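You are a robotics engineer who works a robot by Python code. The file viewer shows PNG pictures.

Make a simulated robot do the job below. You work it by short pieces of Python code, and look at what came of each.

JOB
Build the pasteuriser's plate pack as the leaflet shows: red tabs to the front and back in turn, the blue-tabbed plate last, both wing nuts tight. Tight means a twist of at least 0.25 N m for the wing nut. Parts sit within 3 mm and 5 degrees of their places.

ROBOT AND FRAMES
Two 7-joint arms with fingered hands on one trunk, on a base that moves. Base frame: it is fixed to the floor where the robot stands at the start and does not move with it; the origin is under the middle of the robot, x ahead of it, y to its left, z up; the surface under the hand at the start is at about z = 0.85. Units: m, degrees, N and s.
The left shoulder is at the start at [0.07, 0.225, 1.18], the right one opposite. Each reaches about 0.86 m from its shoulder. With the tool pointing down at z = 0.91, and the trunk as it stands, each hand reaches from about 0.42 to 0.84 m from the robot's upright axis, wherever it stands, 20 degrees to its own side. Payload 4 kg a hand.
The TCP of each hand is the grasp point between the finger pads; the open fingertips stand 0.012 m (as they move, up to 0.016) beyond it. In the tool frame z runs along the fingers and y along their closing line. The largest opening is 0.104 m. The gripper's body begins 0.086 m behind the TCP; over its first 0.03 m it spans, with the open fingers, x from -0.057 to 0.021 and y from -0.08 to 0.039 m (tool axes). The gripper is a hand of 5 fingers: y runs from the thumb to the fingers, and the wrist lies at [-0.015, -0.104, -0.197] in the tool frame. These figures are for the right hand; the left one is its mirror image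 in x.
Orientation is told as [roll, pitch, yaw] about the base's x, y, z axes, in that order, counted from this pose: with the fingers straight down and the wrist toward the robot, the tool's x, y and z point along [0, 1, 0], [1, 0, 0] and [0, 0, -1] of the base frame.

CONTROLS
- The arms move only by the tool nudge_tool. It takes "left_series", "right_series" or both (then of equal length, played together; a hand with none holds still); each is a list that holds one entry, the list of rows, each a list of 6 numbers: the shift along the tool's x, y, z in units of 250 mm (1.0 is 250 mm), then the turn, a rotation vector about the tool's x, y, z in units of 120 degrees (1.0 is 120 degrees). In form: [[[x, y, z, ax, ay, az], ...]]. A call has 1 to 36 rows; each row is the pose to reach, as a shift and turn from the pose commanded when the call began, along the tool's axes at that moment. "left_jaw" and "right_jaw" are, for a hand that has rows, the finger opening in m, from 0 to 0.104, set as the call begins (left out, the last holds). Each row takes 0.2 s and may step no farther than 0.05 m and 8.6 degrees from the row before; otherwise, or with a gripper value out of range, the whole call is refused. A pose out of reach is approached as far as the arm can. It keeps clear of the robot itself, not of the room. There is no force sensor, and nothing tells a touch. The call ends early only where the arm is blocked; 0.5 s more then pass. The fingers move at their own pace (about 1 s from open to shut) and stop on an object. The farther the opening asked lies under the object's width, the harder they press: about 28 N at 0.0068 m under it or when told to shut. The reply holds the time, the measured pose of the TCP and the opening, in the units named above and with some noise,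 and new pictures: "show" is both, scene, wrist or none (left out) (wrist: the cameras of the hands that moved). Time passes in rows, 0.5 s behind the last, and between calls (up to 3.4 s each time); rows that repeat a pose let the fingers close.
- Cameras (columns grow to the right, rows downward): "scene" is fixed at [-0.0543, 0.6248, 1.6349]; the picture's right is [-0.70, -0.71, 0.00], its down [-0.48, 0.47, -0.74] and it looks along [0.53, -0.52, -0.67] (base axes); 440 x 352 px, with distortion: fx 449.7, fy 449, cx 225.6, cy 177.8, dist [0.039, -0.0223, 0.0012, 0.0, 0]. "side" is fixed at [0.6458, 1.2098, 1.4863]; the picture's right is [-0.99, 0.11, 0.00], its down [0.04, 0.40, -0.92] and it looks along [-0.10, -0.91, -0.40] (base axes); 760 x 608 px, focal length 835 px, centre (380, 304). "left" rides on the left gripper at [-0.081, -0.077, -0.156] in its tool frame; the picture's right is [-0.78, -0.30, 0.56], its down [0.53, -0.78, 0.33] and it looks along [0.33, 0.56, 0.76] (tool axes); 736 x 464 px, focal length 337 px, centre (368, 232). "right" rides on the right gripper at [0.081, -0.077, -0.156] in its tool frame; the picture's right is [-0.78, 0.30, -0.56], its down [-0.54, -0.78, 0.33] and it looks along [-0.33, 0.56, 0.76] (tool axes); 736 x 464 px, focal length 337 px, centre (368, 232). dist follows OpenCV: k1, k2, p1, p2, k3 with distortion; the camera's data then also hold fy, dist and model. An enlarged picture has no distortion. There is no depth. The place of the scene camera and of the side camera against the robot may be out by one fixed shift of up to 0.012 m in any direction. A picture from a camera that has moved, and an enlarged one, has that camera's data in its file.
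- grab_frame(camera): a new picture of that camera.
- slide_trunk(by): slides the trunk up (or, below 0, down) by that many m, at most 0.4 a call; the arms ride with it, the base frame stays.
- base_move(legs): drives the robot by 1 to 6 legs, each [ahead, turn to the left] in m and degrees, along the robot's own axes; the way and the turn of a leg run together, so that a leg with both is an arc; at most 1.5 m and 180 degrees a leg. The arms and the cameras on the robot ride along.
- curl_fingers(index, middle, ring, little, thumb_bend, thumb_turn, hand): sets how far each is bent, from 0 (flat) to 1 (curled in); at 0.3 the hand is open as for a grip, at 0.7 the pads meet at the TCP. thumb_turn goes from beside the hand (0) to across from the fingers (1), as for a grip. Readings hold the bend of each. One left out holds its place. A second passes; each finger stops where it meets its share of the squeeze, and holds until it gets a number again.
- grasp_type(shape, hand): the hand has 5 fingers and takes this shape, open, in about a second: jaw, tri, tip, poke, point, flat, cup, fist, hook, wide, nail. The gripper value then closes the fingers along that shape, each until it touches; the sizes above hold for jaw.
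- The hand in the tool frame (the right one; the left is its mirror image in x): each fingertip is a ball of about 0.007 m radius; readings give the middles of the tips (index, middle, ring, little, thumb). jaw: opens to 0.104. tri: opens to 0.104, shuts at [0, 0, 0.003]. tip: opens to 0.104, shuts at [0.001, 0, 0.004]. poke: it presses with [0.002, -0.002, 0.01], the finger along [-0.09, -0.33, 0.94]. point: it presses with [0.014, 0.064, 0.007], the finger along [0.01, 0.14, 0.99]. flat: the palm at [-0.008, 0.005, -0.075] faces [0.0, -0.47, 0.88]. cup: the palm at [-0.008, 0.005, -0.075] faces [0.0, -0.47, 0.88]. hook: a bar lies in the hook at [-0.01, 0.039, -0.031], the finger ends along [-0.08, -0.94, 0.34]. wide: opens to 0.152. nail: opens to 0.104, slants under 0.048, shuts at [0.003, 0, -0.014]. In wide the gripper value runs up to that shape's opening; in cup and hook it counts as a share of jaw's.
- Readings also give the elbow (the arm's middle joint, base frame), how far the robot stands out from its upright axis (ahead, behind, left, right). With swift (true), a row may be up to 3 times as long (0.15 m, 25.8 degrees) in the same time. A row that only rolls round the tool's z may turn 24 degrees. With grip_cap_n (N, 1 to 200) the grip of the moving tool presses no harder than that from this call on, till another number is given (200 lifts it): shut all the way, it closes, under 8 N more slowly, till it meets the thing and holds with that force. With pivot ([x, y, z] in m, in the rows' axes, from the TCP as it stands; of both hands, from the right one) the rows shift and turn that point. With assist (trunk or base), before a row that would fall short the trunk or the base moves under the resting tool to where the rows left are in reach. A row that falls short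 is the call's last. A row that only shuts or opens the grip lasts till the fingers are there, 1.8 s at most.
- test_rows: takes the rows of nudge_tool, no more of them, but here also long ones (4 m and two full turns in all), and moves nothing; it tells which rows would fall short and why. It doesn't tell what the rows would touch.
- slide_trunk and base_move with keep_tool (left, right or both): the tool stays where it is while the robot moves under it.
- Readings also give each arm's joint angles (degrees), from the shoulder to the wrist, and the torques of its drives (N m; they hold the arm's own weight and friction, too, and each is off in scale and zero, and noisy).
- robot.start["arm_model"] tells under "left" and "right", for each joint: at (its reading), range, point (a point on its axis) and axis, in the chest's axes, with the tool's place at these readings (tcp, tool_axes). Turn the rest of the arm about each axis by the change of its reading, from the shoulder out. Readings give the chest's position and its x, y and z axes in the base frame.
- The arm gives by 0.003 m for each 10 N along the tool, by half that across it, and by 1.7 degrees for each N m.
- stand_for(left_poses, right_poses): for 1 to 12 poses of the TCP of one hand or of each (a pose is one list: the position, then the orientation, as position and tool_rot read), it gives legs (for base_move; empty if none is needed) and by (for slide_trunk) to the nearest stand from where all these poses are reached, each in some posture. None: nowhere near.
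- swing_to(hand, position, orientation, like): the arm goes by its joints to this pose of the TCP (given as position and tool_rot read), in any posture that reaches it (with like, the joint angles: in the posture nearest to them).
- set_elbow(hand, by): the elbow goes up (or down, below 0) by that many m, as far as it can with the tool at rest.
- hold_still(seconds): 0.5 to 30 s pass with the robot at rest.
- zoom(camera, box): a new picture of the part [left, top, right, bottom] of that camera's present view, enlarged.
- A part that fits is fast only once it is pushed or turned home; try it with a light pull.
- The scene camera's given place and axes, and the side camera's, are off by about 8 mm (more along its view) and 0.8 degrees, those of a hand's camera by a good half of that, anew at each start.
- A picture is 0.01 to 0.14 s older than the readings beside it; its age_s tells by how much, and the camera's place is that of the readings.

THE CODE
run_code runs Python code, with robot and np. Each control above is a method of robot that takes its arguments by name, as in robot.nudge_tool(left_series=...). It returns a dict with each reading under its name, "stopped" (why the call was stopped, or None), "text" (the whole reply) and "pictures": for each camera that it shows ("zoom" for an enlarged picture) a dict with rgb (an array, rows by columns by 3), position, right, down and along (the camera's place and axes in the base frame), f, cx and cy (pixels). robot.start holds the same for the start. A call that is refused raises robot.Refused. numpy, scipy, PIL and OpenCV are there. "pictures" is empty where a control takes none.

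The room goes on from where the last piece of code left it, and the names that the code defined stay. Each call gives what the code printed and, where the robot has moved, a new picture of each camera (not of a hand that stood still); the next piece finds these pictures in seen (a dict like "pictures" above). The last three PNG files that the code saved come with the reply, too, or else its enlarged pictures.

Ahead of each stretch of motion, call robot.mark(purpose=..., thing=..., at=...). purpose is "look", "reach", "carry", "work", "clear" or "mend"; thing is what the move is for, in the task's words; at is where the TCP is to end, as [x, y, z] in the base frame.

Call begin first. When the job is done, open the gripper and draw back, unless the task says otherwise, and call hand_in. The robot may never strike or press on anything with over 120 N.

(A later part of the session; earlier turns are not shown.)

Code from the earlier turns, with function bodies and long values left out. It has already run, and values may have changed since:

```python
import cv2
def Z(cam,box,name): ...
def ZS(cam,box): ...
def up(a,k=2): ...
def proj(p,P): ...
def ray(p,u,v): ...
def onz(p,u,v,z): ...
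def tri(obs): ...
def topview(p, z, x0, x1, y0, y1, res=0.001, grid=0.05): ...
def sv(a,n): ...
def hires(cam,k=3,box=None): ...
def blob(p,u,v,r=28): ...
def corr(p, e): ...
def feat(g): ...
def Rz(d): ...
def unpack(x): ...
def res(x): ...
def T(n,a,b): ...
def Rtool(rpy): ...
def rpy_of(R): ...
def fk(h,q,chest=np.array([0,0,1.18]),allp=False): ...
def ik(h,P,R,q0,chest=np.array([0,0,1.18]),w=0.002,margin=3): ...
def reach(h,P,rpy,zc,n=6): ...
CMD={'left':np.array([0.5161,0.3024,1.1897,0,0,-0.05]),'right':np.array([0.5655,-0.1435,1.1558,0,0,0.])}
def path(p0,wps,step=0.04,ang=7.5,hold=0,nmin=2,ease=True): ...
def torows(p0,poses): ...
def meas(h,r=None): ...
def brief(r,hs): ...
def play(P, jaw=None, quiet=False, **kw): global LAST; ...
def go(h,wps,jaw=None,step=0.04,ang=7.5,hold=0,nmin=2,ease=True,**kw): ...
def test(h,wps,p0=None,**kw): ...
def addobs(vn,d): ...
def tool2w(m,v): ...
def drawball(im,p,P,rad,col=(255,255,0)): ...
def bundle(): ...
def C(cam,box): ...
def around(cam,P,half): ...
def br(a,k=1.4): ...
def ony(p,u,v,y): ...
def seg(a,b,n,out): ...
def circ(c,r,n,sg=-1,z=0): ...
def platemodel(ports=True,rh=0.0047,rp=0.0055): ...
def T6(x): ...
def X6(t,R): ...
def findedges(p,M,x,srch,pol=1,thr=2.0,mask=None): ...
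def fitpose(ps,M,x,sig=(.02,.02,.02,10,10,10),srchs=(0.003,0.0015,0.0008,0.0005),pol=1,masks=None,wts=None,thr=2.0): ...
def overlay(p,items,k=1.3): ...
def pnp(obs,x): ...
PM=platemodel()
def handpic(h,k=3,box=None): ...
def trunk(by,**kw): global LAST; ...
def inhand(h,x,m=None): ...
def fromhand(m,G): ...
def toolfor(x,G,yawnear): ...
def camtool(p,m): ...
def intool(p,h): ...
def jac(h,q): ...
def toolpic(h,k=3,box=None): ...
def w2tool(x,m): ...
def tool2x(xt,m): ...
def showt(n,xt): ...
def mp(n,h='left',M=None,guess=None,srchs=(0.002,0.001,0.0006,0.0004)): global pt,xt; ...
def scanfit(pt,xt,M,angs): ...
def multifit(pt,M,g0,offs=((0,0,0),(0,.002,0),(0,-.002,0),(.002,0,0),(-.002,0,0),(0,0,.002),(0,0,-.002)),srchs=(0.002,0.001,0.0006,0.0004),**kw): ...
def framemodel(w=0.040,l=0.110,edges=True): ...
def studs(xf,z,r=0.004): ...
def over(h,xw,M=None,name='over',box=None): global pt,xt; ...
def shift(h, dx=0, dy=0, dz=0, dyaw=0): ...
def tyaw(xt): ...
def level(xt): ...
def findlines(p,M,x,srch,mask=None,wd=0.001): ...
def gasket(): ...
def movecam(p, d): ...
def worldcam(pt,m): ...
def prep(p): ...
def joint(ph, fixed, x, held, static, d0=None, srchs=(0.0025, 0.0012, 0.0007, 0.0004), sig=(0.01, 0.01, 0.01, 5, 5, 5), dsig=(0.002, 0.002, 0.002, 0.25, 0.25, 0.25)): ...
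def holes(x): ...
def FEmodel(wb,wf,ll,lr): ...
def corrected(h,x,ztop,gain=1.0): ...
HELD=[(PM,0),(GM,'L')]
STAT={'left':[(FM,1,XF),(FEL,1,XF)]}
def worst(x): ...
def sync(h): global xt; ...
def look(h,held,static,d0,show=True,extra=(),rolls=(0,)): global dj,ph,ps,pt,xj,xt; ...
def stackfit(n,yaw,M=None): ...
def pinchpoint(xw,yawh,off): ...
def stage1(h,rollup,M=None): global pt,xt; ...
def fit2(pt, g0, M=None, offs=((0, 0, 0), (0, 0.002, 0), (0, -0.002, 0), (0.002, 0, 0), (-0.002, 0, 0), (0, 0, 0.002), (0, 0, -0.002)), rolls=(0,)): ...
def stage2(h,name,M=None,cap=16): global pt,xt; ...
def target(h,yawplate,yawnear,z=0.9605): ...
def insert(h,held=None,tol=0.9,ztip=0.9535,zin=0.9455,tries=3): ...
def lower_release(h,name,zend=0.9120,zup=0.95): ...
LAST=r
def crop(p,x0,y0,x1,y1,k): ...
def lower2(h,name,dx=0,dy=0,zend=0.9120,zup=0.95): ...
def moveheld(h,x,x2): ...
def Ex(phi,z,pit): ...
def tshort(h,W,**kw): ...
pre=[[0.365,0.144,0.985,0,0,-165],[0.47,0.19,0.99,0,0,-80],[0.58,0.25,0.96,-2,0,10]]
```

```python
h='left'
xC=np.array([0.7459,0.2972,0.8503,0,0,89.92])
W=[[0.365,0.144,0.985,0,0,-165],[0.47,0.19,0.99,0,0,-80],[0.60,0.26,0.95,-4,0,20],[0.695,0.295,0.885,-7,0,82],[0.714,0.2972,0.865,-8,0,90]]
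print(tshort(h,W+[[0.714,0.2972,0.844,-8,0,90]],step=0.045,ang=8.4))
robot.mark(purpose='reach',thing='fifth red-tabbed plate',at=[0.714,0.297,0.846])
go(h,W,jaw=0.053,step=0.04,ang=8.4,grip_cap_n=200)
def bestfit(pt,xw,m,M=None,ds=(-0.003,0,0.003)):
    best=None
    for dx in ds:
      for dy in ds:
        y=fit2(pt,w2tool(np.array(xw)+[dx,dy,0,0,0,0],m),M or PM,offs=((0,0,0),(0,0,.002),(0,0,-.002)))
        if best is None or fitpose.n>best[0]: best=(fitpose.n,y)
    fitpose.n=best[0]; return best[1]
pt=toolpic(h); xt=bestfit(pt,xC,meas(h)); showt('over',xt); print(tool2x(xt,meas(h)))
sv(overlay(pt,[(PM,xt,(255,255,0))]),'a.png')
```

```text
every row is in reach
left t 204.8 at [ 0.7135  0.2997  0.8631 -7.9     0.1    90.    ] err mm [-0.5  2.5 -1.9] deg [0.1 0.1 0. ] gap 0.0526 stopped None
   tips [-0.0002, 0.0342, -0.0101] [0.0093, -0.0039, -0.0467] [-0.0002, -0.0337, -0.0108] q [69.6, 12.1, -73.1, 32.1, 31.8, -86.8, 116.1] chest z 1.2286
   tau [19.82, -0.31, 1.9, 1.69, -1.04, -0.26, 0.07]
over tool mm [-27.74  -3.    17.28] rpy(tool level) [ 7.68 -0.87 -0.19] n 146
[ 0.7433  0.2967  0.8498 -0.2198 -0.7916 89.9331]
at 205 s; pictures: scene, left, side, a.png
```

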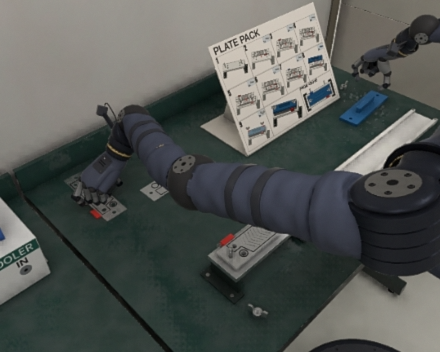

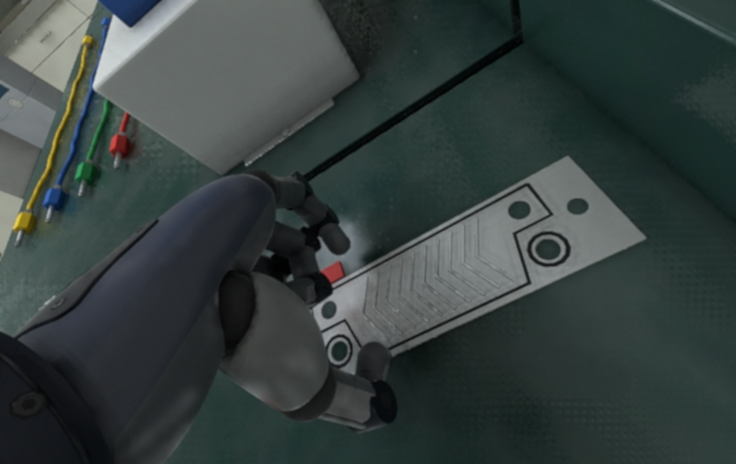

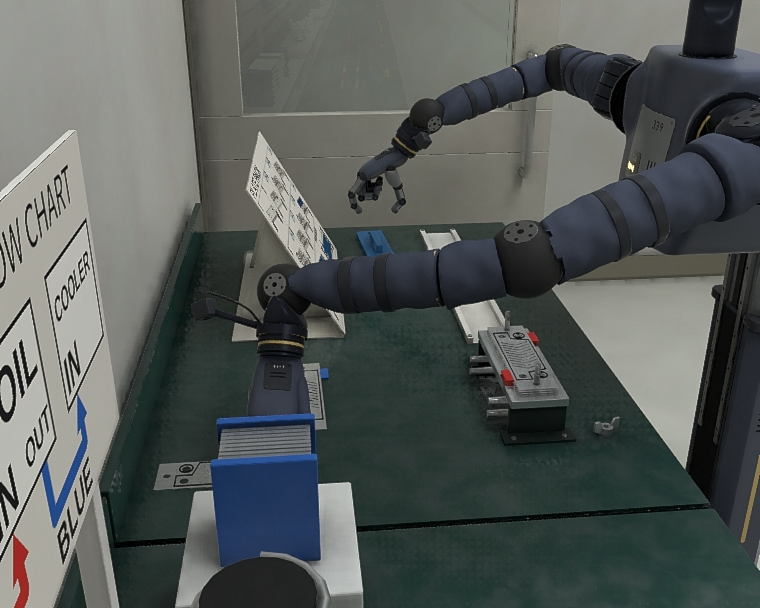

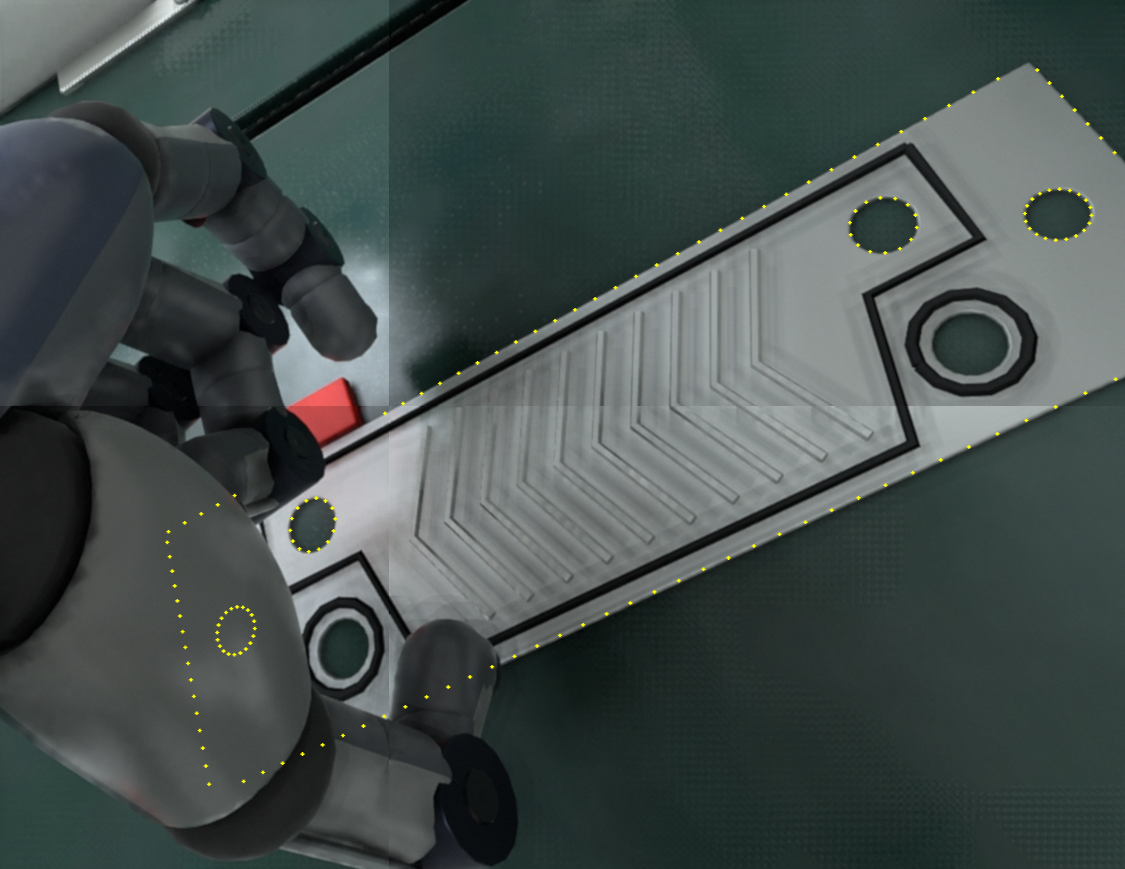

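```python
xw=tool2x(xt,meas(h))
p=shift(h,0,xt[1]+0.0003,0,tyaw(xt)); p[2]=0.8540
go(h,[p],step=0.006)
pt=toolpic(h); xt=bestfit(pt,xw,meas(h),ds=(-0.002,0.002)); showt('low',xt)
t,R=T6(xt); n=R[:,2]; z0=(t@n)/n[2]; y0=t[1]-t[0]*R[1,1]/R[0,1]; print(z0,y0)
p=shift(h,0,y0,0,0); p[2]=CMD[h][2]-(z0+0.0075); zp=p[2]
go(h,[p],step=0.006); p[2]=zp-0.001
r=go(h,[p],jaw=0.0,grip_cap_n=5,nmin=1,hold=2)
pt=toolpic(h); xt=bestfit(pt,xw,meas(h),ds=(-0.002,0.002)); showt('gripped',xt); t,R=T6(xt); n=R[:,2]; print((t@n)/n[2],zp)
sv(overlay(pt,[(PM,xt,(255,255,0))]),'a.png')
```

```text
left t 205.7 at [ 0.7129  0.2966  0.8532 -7.9     0.     89.9   ] err mm [-1.1  2.1 -0.8] deg [0.1 0.  0.1] gap 0.0526 stopped None
   tips [-0.0002, 0.0342, -0.0101] [0.0093, -0.0039, -0.0467] [-0.0002, -0.0337, -0.0108] q [69.1, 10.2, -73.1, 28.6, 31.3, -84.8, 115.9] chest z 1.2286
   tau [20.34, -0.44, 1.72, 1.4, -0.94, -0.16, -0.01]
low tool mm [-28.45   0.27   5.36] rpy(tool level) [ 7.99 -0.57  0.07] n 131
0.0013705349256021278 0.00019302253715122275
left t 206.4 at [ 0.7143  0.2957  0.8471 -8.1     0.2    89.9   ] err mm [0.3 1.  2. ] deg [-0.1  0.2  0.1] gap 0.0528 stopped None
   tips [0.0005, 0.0343, -0.011] [0.0093, -0.0039, -0.0467] [0.0001, -0.0338, -0.0118] q [68.9, 9.2, -72.9, 26.3, 31.1, -83.3, 115.6] chest z 1.2279
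   tau [16.11, 0.2, 1.1, 0.82, -0.71, -0.2, -0.04]
left t 207.5 at [ 0.7144  0.2967  0.8458 -8.1    -0.1    89.8   ] err mm [0.4 2.  1.7] deg [-0.1 -0.1 -0. ] gap 0.0503 stopped None
   tips [-0.0005, 0.0318, -0.0126] [0.0089, -0.002, -0.0524] [-0.001, -0.0314, -0.0126] q [68.8, 9.2, -73.0, 26.3, 30.9, -83.2, 115.7] chest z 1.2283
   tau [17.16, -1.09, 1.08, 0.89, -0.61, -0.3, -0.01]
gripped tool mm [-29.41   0.49  -0.08] rpy(tool level) [ 7.99 -1.12  0.47] n 137
-0.004199224461799897 0.8451294650743979
at 207 s; pictures: scene, left, side, a.png
```

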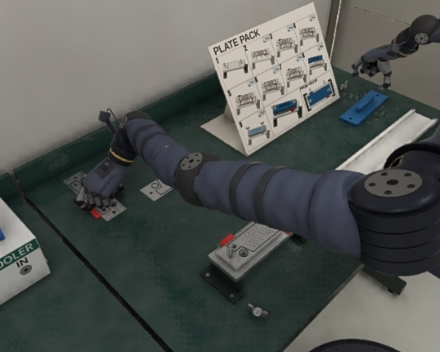

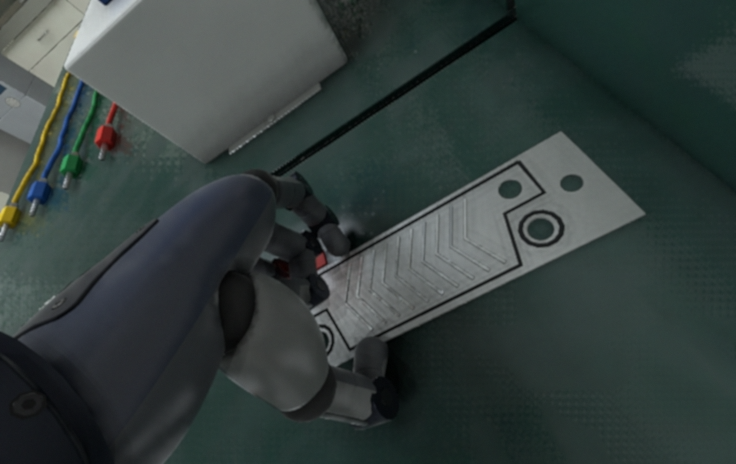

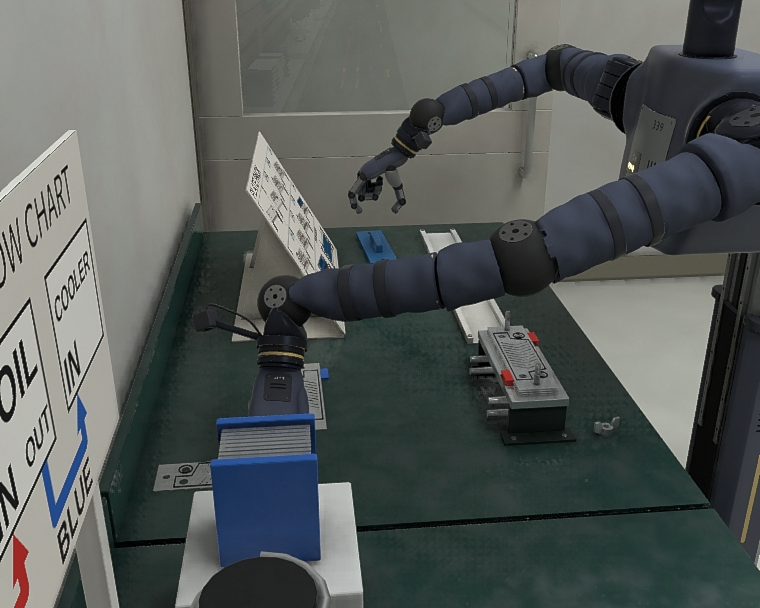

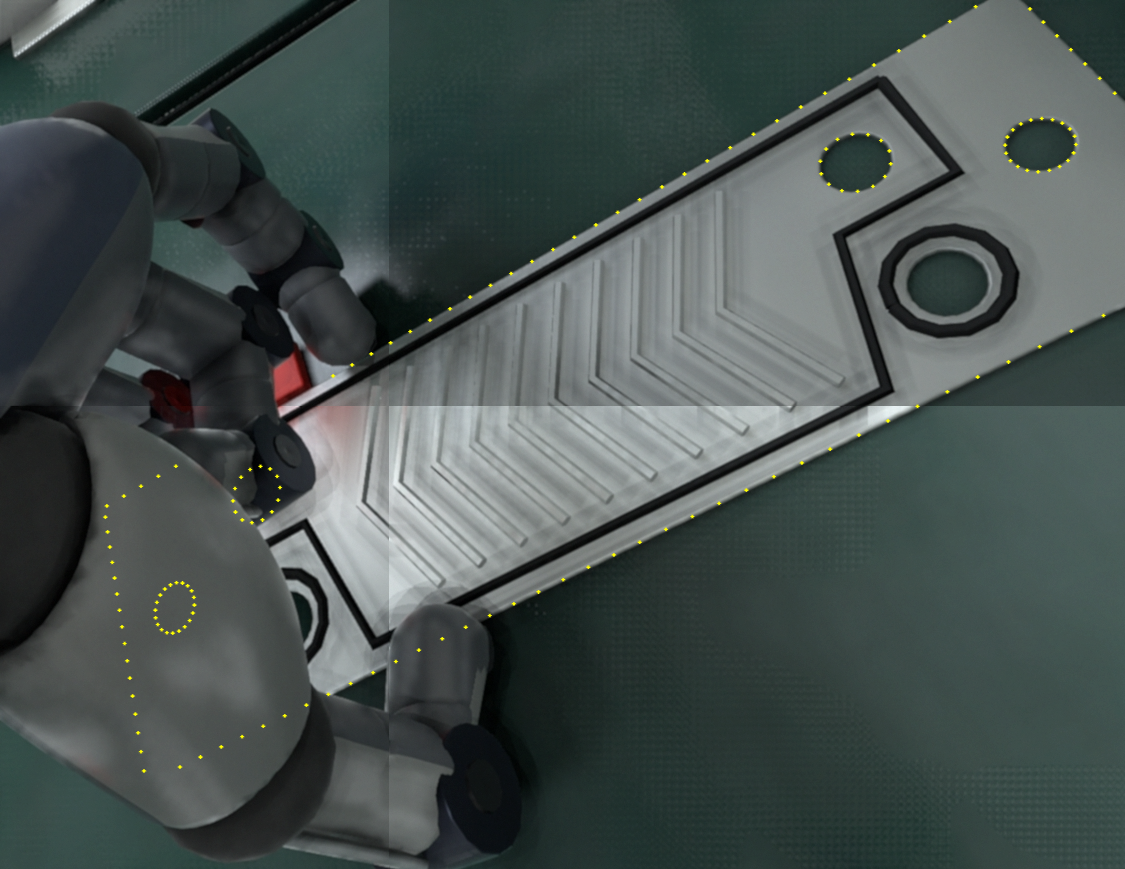

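```python
robot.mark(purpose='carry',thing='fifth red-tabbed plate',at=[0.644,0.295,0.848])
c=CMD[h].copy(); p1=c.copy(); p1[2]=0.8480; p1[0]-=0.004; p2=c.copy(); p2[0]=0.644; p2[2]=0.8482; p2[3]=-4
go(h,[p1,p2],step=0.014,grip_cap_n=3)
g0=xt.copy(); xw=tool2x(xt,meas(h)); xw[3]=0; xw[4]=0; xw[2]=0.8505
pt=toolpic(h); xt=bestfit(pt,xw,meas(h),ds=(-0.003,0.003)); showt('drawn',xt); xw=tool2x(xt,meas(h)); print(xw)
if fitpose.n>80:
    q=pinchpoint(xw,xw[5],-0.012); off=CMD[h][:2]-meas(h)[:2]; print(q,off)
    robot.mark(purpose='reach',thing='fifth red-tabbed plate',at=[float(q[0]),float(q[1]),0.846])
    c=CMD[h].copy(); p1=c.copy(); p1[2]=0.851; p2=c.copy(); p2[2]=0.857; p2[0]+=0.012; p3=np.array([q[0],q[1]+off[1]*0.7,0.8555,-4,0,xw[5]])
    go(h,[p1,p2,p3],jaw=0.0535,step=0.010,grip_cap_n=200)
    xw[2]=0.8503; xw[3:5]=0
    pt=toolpic(h); xt=bestfit(pt,xw,meas(h),ds=(-0.002,0.002)); showt('over',xt); print(tool2x(xt,meas(h)))
sv(overlay(pt,[(PM,xt,(255,255,0))]),'a.png')
```

```text
left t 209.4 at [ 0.6444  0.2951  0.8469 -4.      0.1    89.9   ] err mm [ 0.4  0.4 -1.3] deg [0.  0.1 0.1] gap 0.0501 stopped None
   tips [-0.0005, 0.0318, -0.0126] [0.0091, -0.004, -0.0537] [-0.0004, -0.0321, -0.0125] q [63.4, 24.0, -74.0, 58.7, 34.1, -99.0, 124.1] chest z 1.2307
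   tau [18.03, -0.18, 4.2, 1.2, -0.79, -0.43, -0.07]
drawn tool mm [-29.65  -0.44  -2.6 ] rpy(tool level) [ 3.54  0.36 -0.44] n 105
[ 0.6738  0.2946  0.8516 -0.4608  0.4246 89.4328]
[0.6858 0.2945] [-0.0004 -0.0004]
left t 211.2 at [ 0.6851  0.294   0.8547 -3.8     0.1    89.3   ] err mm [-0.7 -0.2 -0.8] deg [ 0.2  0.1 -0.1] gap 0.0533 stopped None
   tips [0.0002, 0.0337, -0.0101] [0.0088, -0.0043, -0.0477] [-0.001, -0.0335, -0.0111] q [67.4, 15.6, -73.5, 40.6, 33.3, -92.5, 116.7] chest z 1.2307
   tau [19.97, -0.14, 2.65, 1.83, -0.96, -0.29, 0.01]
over tool mm [11.98  1.12  2.18] rpy(tool level) [ 3.54 -0.43  0.15] n 129
[ 0.6733  0.2953  0.8517 -0.2642 -0.3212 89.4814]
at 211 s; pictures: scene, left, side, a.png
```

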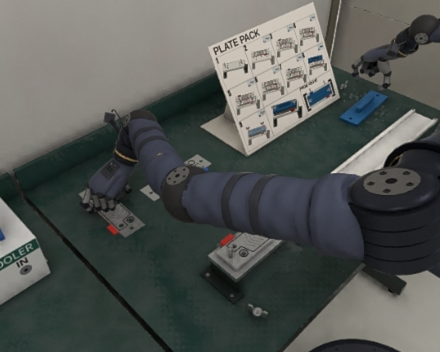

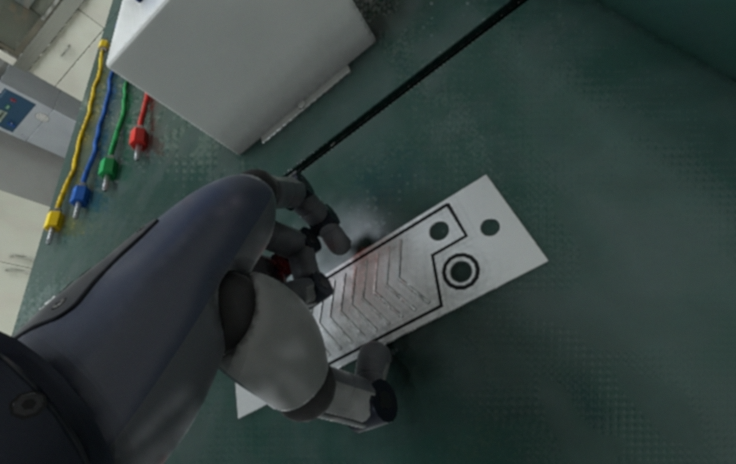

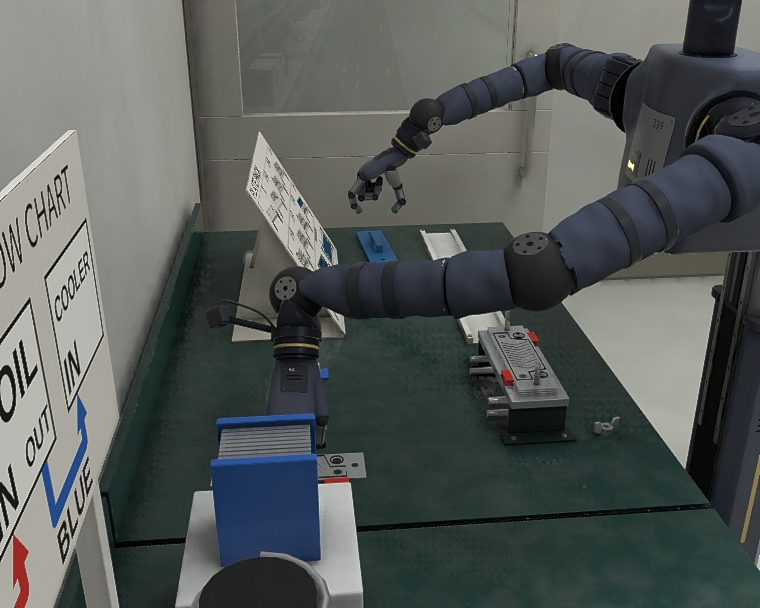

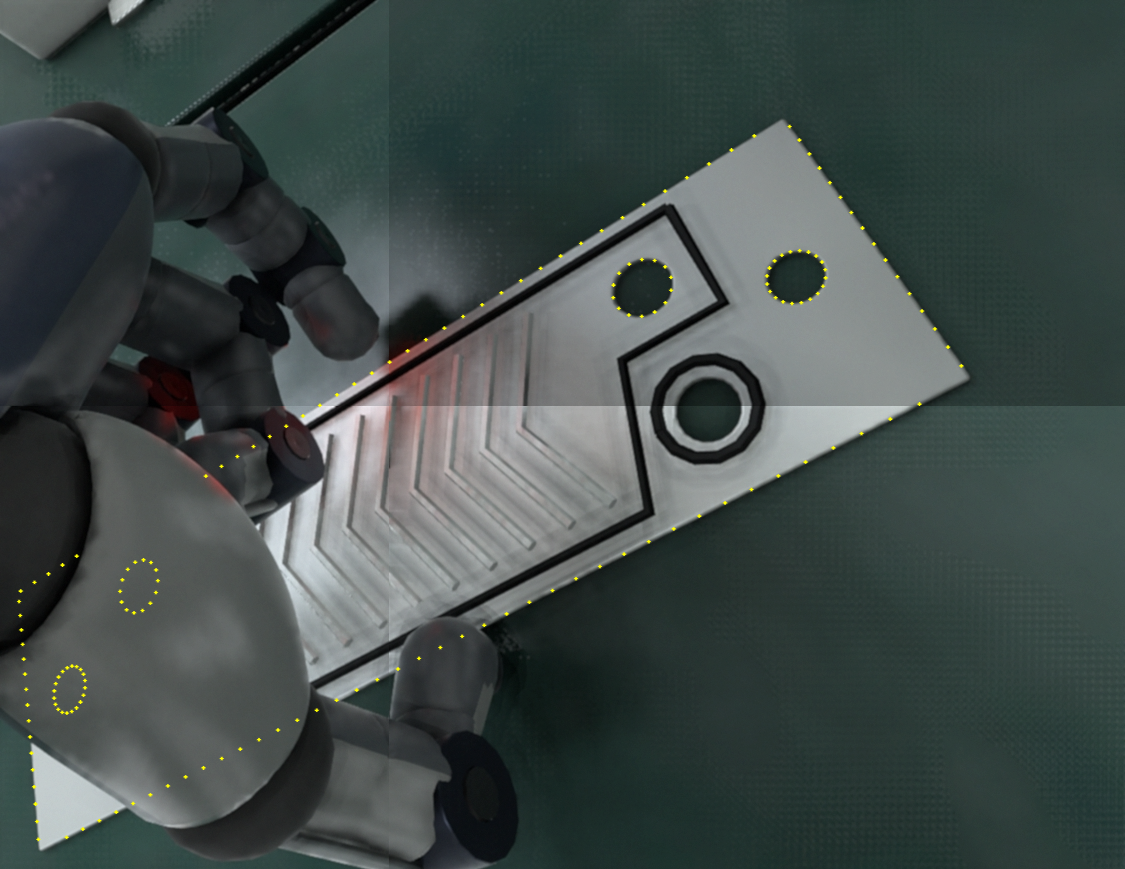

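```python
ok=stage1('left',-8); print(ok)
W=[[0.61,0.285,0.8605,-8,0,50],[0.535,0.215,0.8605,-8,0,5],[0.515,0.08,0.8605,-8,0,-12],[0.475,-0.04,0.8605,-8,0,-50],[0.408,-0.095,0.8605,-8,0,-90]]
v=path(CMD[h],W,0.02,5); print(len(v)); print(tshort(h,W,step=0.02,ang=5))
# sweep of the plate corners and tab
im=np.full((800,600,3),40,np.uint8); px=lambda P:(int((0.45-P[1])*1000*0+(P[0]-0.25)*1000),int((0.5-P[1])*1000))
for p in v:
    R=Rz(p[5]); cs=[p[:3]+R@[a,b+0.012,0] for a,b in[(-.028,-.098),(.028,-.098),(.028,.044),(.04,.044),(.04,.074),(.028,.074),(.028,.098),(-.028,.098)]]
    cv2.polylines(im,[np.array([px(c) for c in cs])],True,(200,200,200),1)
for (x0,x1,y0,y1),col in [((0.29,0.41,0.02,0.275),(255,0,0)),((0.613,0.682,0.011,0.208),(0,100,255)),((0.575,0.75,-0.51,-0.08),(255,255,0)),((0.366,0.376,-0.59,-0.034),(0,255,0))]:
    cv2.rectangle(im,px((x0,y1)),px((x1,y0)),col,2)
sv(im,'b.png')
```

```text
left t 212.1 at [ 0.6854  0.2944  0.8487 -4.      0.1    89.3   ] err mm [-0.4 -0.7  4.1] deg [ 0.   0.1 -0.3] gap 0.0529 stopped None
   tips [0.0002, 0.0337, -0.0101] [0.0088, -0.0043, -0.0477] [0.0002, -0.0342, -0.0121] q [66.9, 15.1, -73.4, 39.0, 32.8, -91.1, 116.6] chest z 1.231
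   tau [14.92, 0.04, 1.92, 0.66, -0.28, -0.13, 0.01]
left t 213.2 at [ 0.6865  0.295   0.8458 -4.2     0.     89.7   ] err mm [ 0.7 -0.1  2.2] deg [-0.2  0.   0.1] gap 0.0502 stopped None
   tips [-0.0006, 0.032, -0.0119] [0.0089, -0.0042, -0.0525] [-0.0008, -0.0319, -0.0129] q [66.8, 14.9, -73.4, 38.6, 32.7, -91.0, 117.0] chest z 1.2309
   tau [15.44, -0.18, 2.06, 0.97, -0.21, -0.42, -0.07]
gripped tool mm [11.7  -0.39 -6.38] rpy(tool level) [ 4.17 -0.28 -0.02] n 84
left t 214.6 at [ 0.685   0.2944  0.8597 -7.7    -0.1    89.5   ] err mm [-0.8 -0.7 -1.4] deg [ 0.3 -0.1 -0.1] gap 0.0504 stopped None
   tips [-0.0006, 0.032, -0.0119] [0.0096, -0.0031, -0.0541] [-0.0008, -0.0319, -0.0129] q [67.0, 19.3, -75.4, 48.0, 33.6, -92.6, 122.1] chest z 1.2304
   tau [19.97, 0.01, 3.81, 1.65, -0.9, -0.38, 0.06]
lifted tool mm [11.6  -0.44 -4.55] rpy(tool level) [ 1.37 -0.57  0.1 ] n 71
[ 0.6729  0.2941  0.8627 -6.3336 -0.6471 89.673 ]
True
42
every row is in reach
at 215 s; pictures: scene, left, side, a.png, b.png
```

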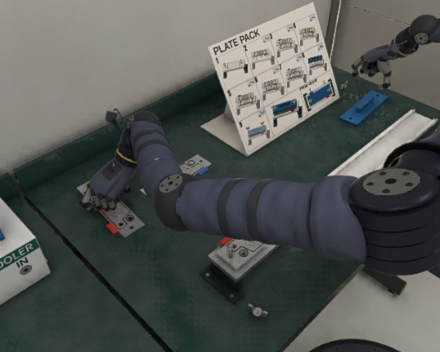

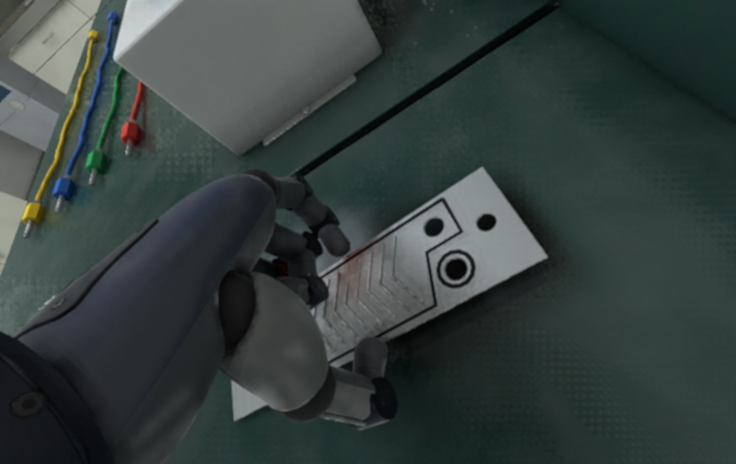

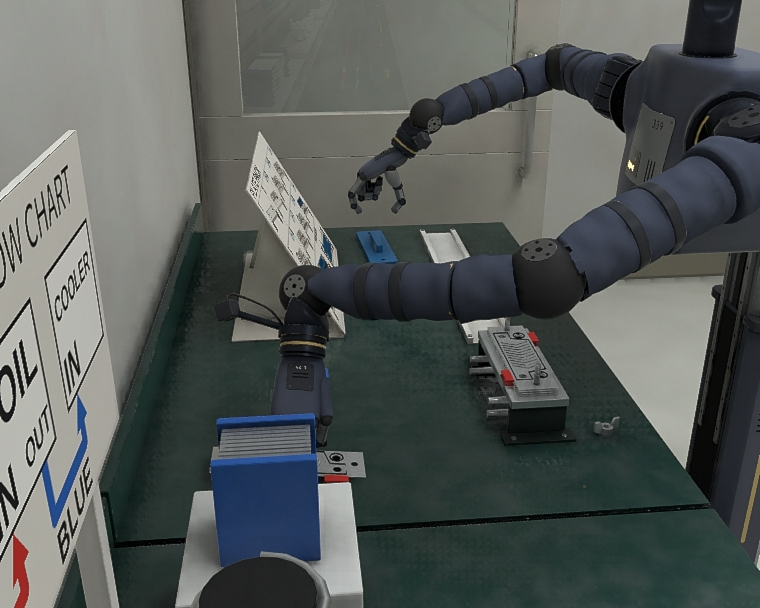

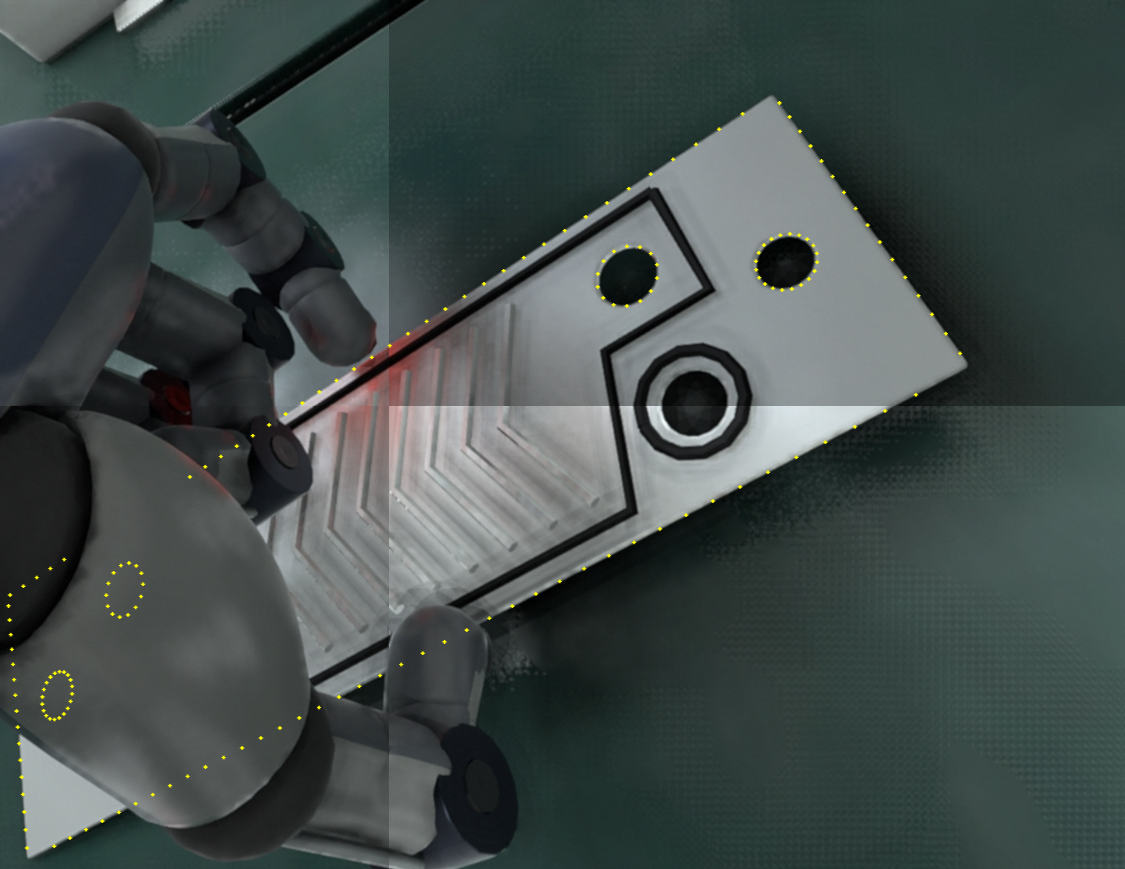

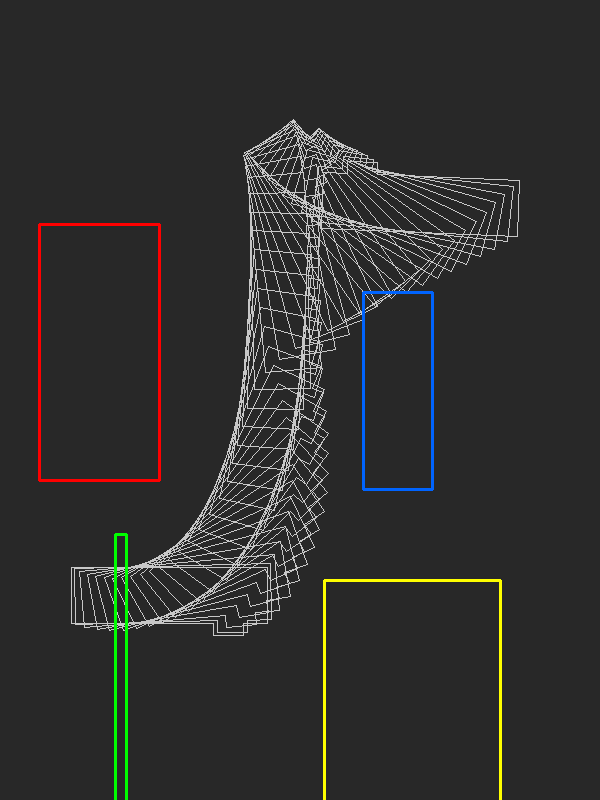

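```python
robot.mark(purpose='carry',thing='fifth red-tabbed plate',at=[0.408,-0.095,0.856])
print(len(path(CMD[h],W,0.024,6)))
go(h,W,step=0.024,ang=6)
pt=toolpic(h); xt=fit2(pt,xt,PM,rolls=(0,-1.5,1.5)); showt('trailed',xt); print(tool2x(xt,meas(h)))
if fitpose.n>70 and LAST['left_finger_gap']>0.048:
    print(stage2('left','fifth red-tabbed plate',PM,cap=16)); t,R=T6(xt); print(t+0.0278*R[:,0],t-0.0278*R[:,0])
sv(overlay(pt,[(PM,xt,(255,255,0))]),'a.png')
```

```text
35
left t 222.0 at [  0.4083  -0.0953   0.8582  -7.8      0.2    -89.9   ] err mm [ 0.3 -0.3 -2.3] deg [0.2 0.2 0.1] gap 0.0504 stopped None
   tips [-0.0006, 0.032, -0.0119] [0.0096, -0.0031, -0.0541] [-0.0008, -0.0319, -0.0129] q [73.5, 16.5, -101.0, 92.5, 91.9, -41.3, -17.9] chest z 1.2306
   tau [16.17, -2.63, 6.93, 1.68, -0.04, 0.68, 0.07]
trailed tool mm [11.84 -0.26 -3.91] rpy(tool level) [ 1.92 -0.87  0.2 ] n 104
[  0.4206  -0.095    0.8605  -5.8846  -0.6313 -89.5827]
left t 222.7 at [  0.4087  -0.0964   0.8566  -4.5      0.     -89.9   ] err mm [ 0.7 -1.4  0.6] deg [-0.2  0.   0.1] gap 0.0504 stopped None
   tips [-0.0006, 0.032, -0.0119] [0.0096, -0.0031, -0.0541] [-0.0008, -0.0319, -0.0129] q [74.1, 16.8, -102.5, 94.8, 86.2, -39.1, -14.1] chest z 1.2307
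   tau [14.72, -1.6, 5.33, 1.42, -0.05, 0.44, 0.01]
left t 224.0 at [  0.4194  -0.0946   0.8545  -4.5      0.1    -89.8   ] err mm [-0.7  0.4 -0. ] deg [-0.2  0.1  0.2] gap 0.0609 stopped None
   tips [-0.0005, 0.0376, -0.0037] [0.0097, -0.0032, -0.0506] [-0.0013, -0.037, -0.0055] q [73.8, 16.4, -101.7, 92.3, 88.3, -39.9, -17.1] chest z 1.2301
   tau [14.96, -1.73, 4.89, 0.08, -0.54, 0.27, -0.12]
on rail tool mm [ 1.61 -0.1  -4.83] rpy(tool level) [-0.36 -1.34  0.08] n 109
left t 225.1 at [  0.4228  -0.0943   0.8502  -4.5      0.1    -89.9   ] err mm [ 1.1  0.7 -0.8] deg [-0.2  0.1  0.1] gap 0.0546 stopped None
   tips [-0.001, 0.0323, -0.0089] [0.0087, -0.0033, -0.0517] [-0.0006, -0.0326, -0.0093] q [73.3, 16.3, -101.7, 91.5, 88.6, -39.7, -18.2] chest z 1.2305
   tau [15.4, -2.34, 5.76, 1.41, -0.14, 0.61, 0.02]
gripped tool mm [ 0.75 -0.72 -8.93] rpy(tool level) [-0.26 -1.26 -0.23] n 103
True
[ 0.0006  0.0271 -0.0095] [ 0.0009 -0.0285 -0.0083]
at 225 s; pictures: scene, left, side, a.png
```

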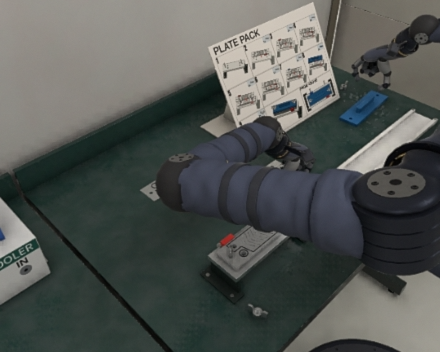

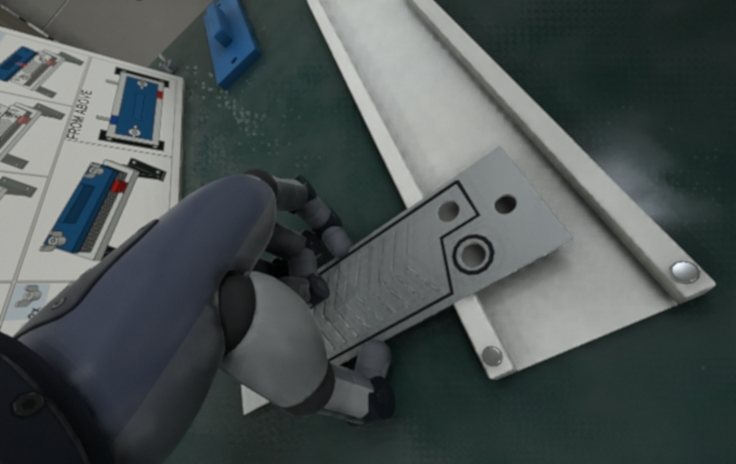

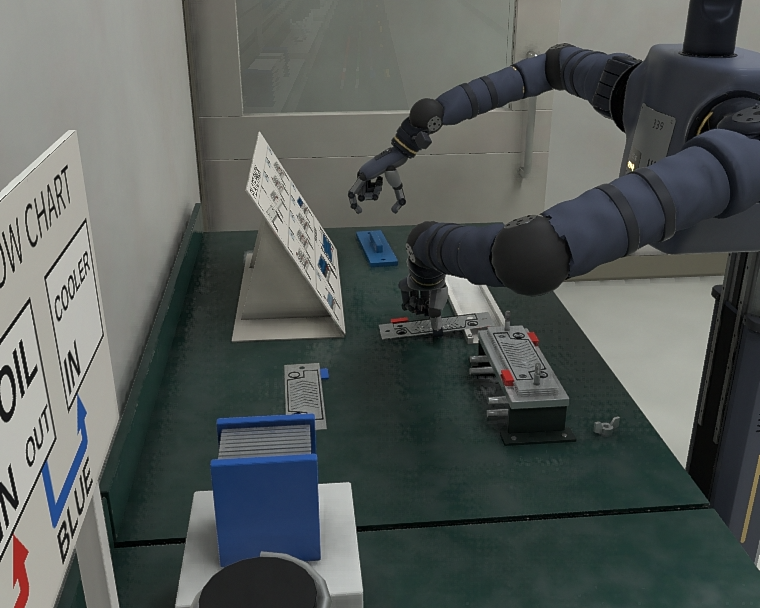

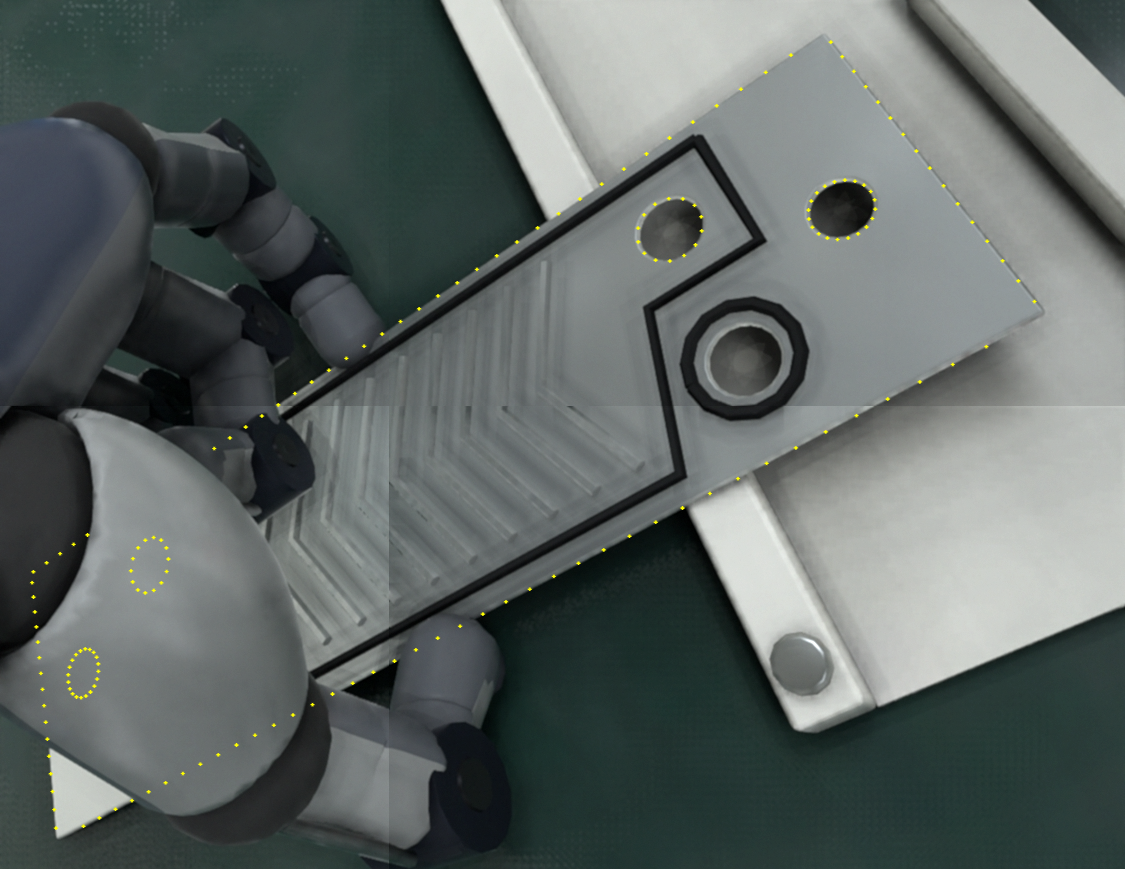

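```python
tg=target('left',180,-180,z=0.9615); c=CMD['left'].copy()
WP=[[c[0]+0.001,c[1],0.875,-2.5,0,-90],[0.425,-0.085,0.92,-1,0,-97],[0.41,-0.03,0.967,0,0,-125],[0.36,0.09,0.971,tg[3],tg[4],-165],tg]
print(tshort('left',WP,step=0.028,ang=6.5))
go('left',WP,step=0.028,ang=6.5)
look('left',HELD,STAT['left'],np.array([-0.0012,0.0042,0,0,0,0]),rolls=(0,-2,2))
```

```text
target [   0.3371    0.1446    0.9526    0.2699    1.2552 -179.8616]
every row is in reach
left t 229.2 at [   0.3352    0.1456    0.9521    0.4       1.3    -179.7   ] err mm [-1.9  1.  -0.5] deg [0.1 0.  0.2] gap 0.0545 stopped None
   tips [-0.001, 0.0323, -0.0089] [0.0092, -0.0012, -0.0579] [-0.0006, -0.0326, -0.0093] q [79.4, 40.1, -92.1, 113.3, 113.4, -94.9, -106.2] chest z 1.231
   tau [13.96, -0.94, 5.59, 0.97, 0.53, -0.38, 0.06]
pose [   0.3349    0.1478    0.9603   -0.1883    1.1793 -180.2451] cam [-0.0003  0.003  -0.0003 -0.0695  0.0555 -0.2195] [65, 46, 87, 60, 36] 
 holes [array([-1.12,  0.24,  9.63]), array([-1.55,  0.24,  9.08])]
 in hand tool mm [ 0.71 -0.2  -8.5 ] rpy(tool level) [-0.65 -0.07 -0.33] n 294
at 229 s; pictures: scene, left, side, a.png, b.png
```

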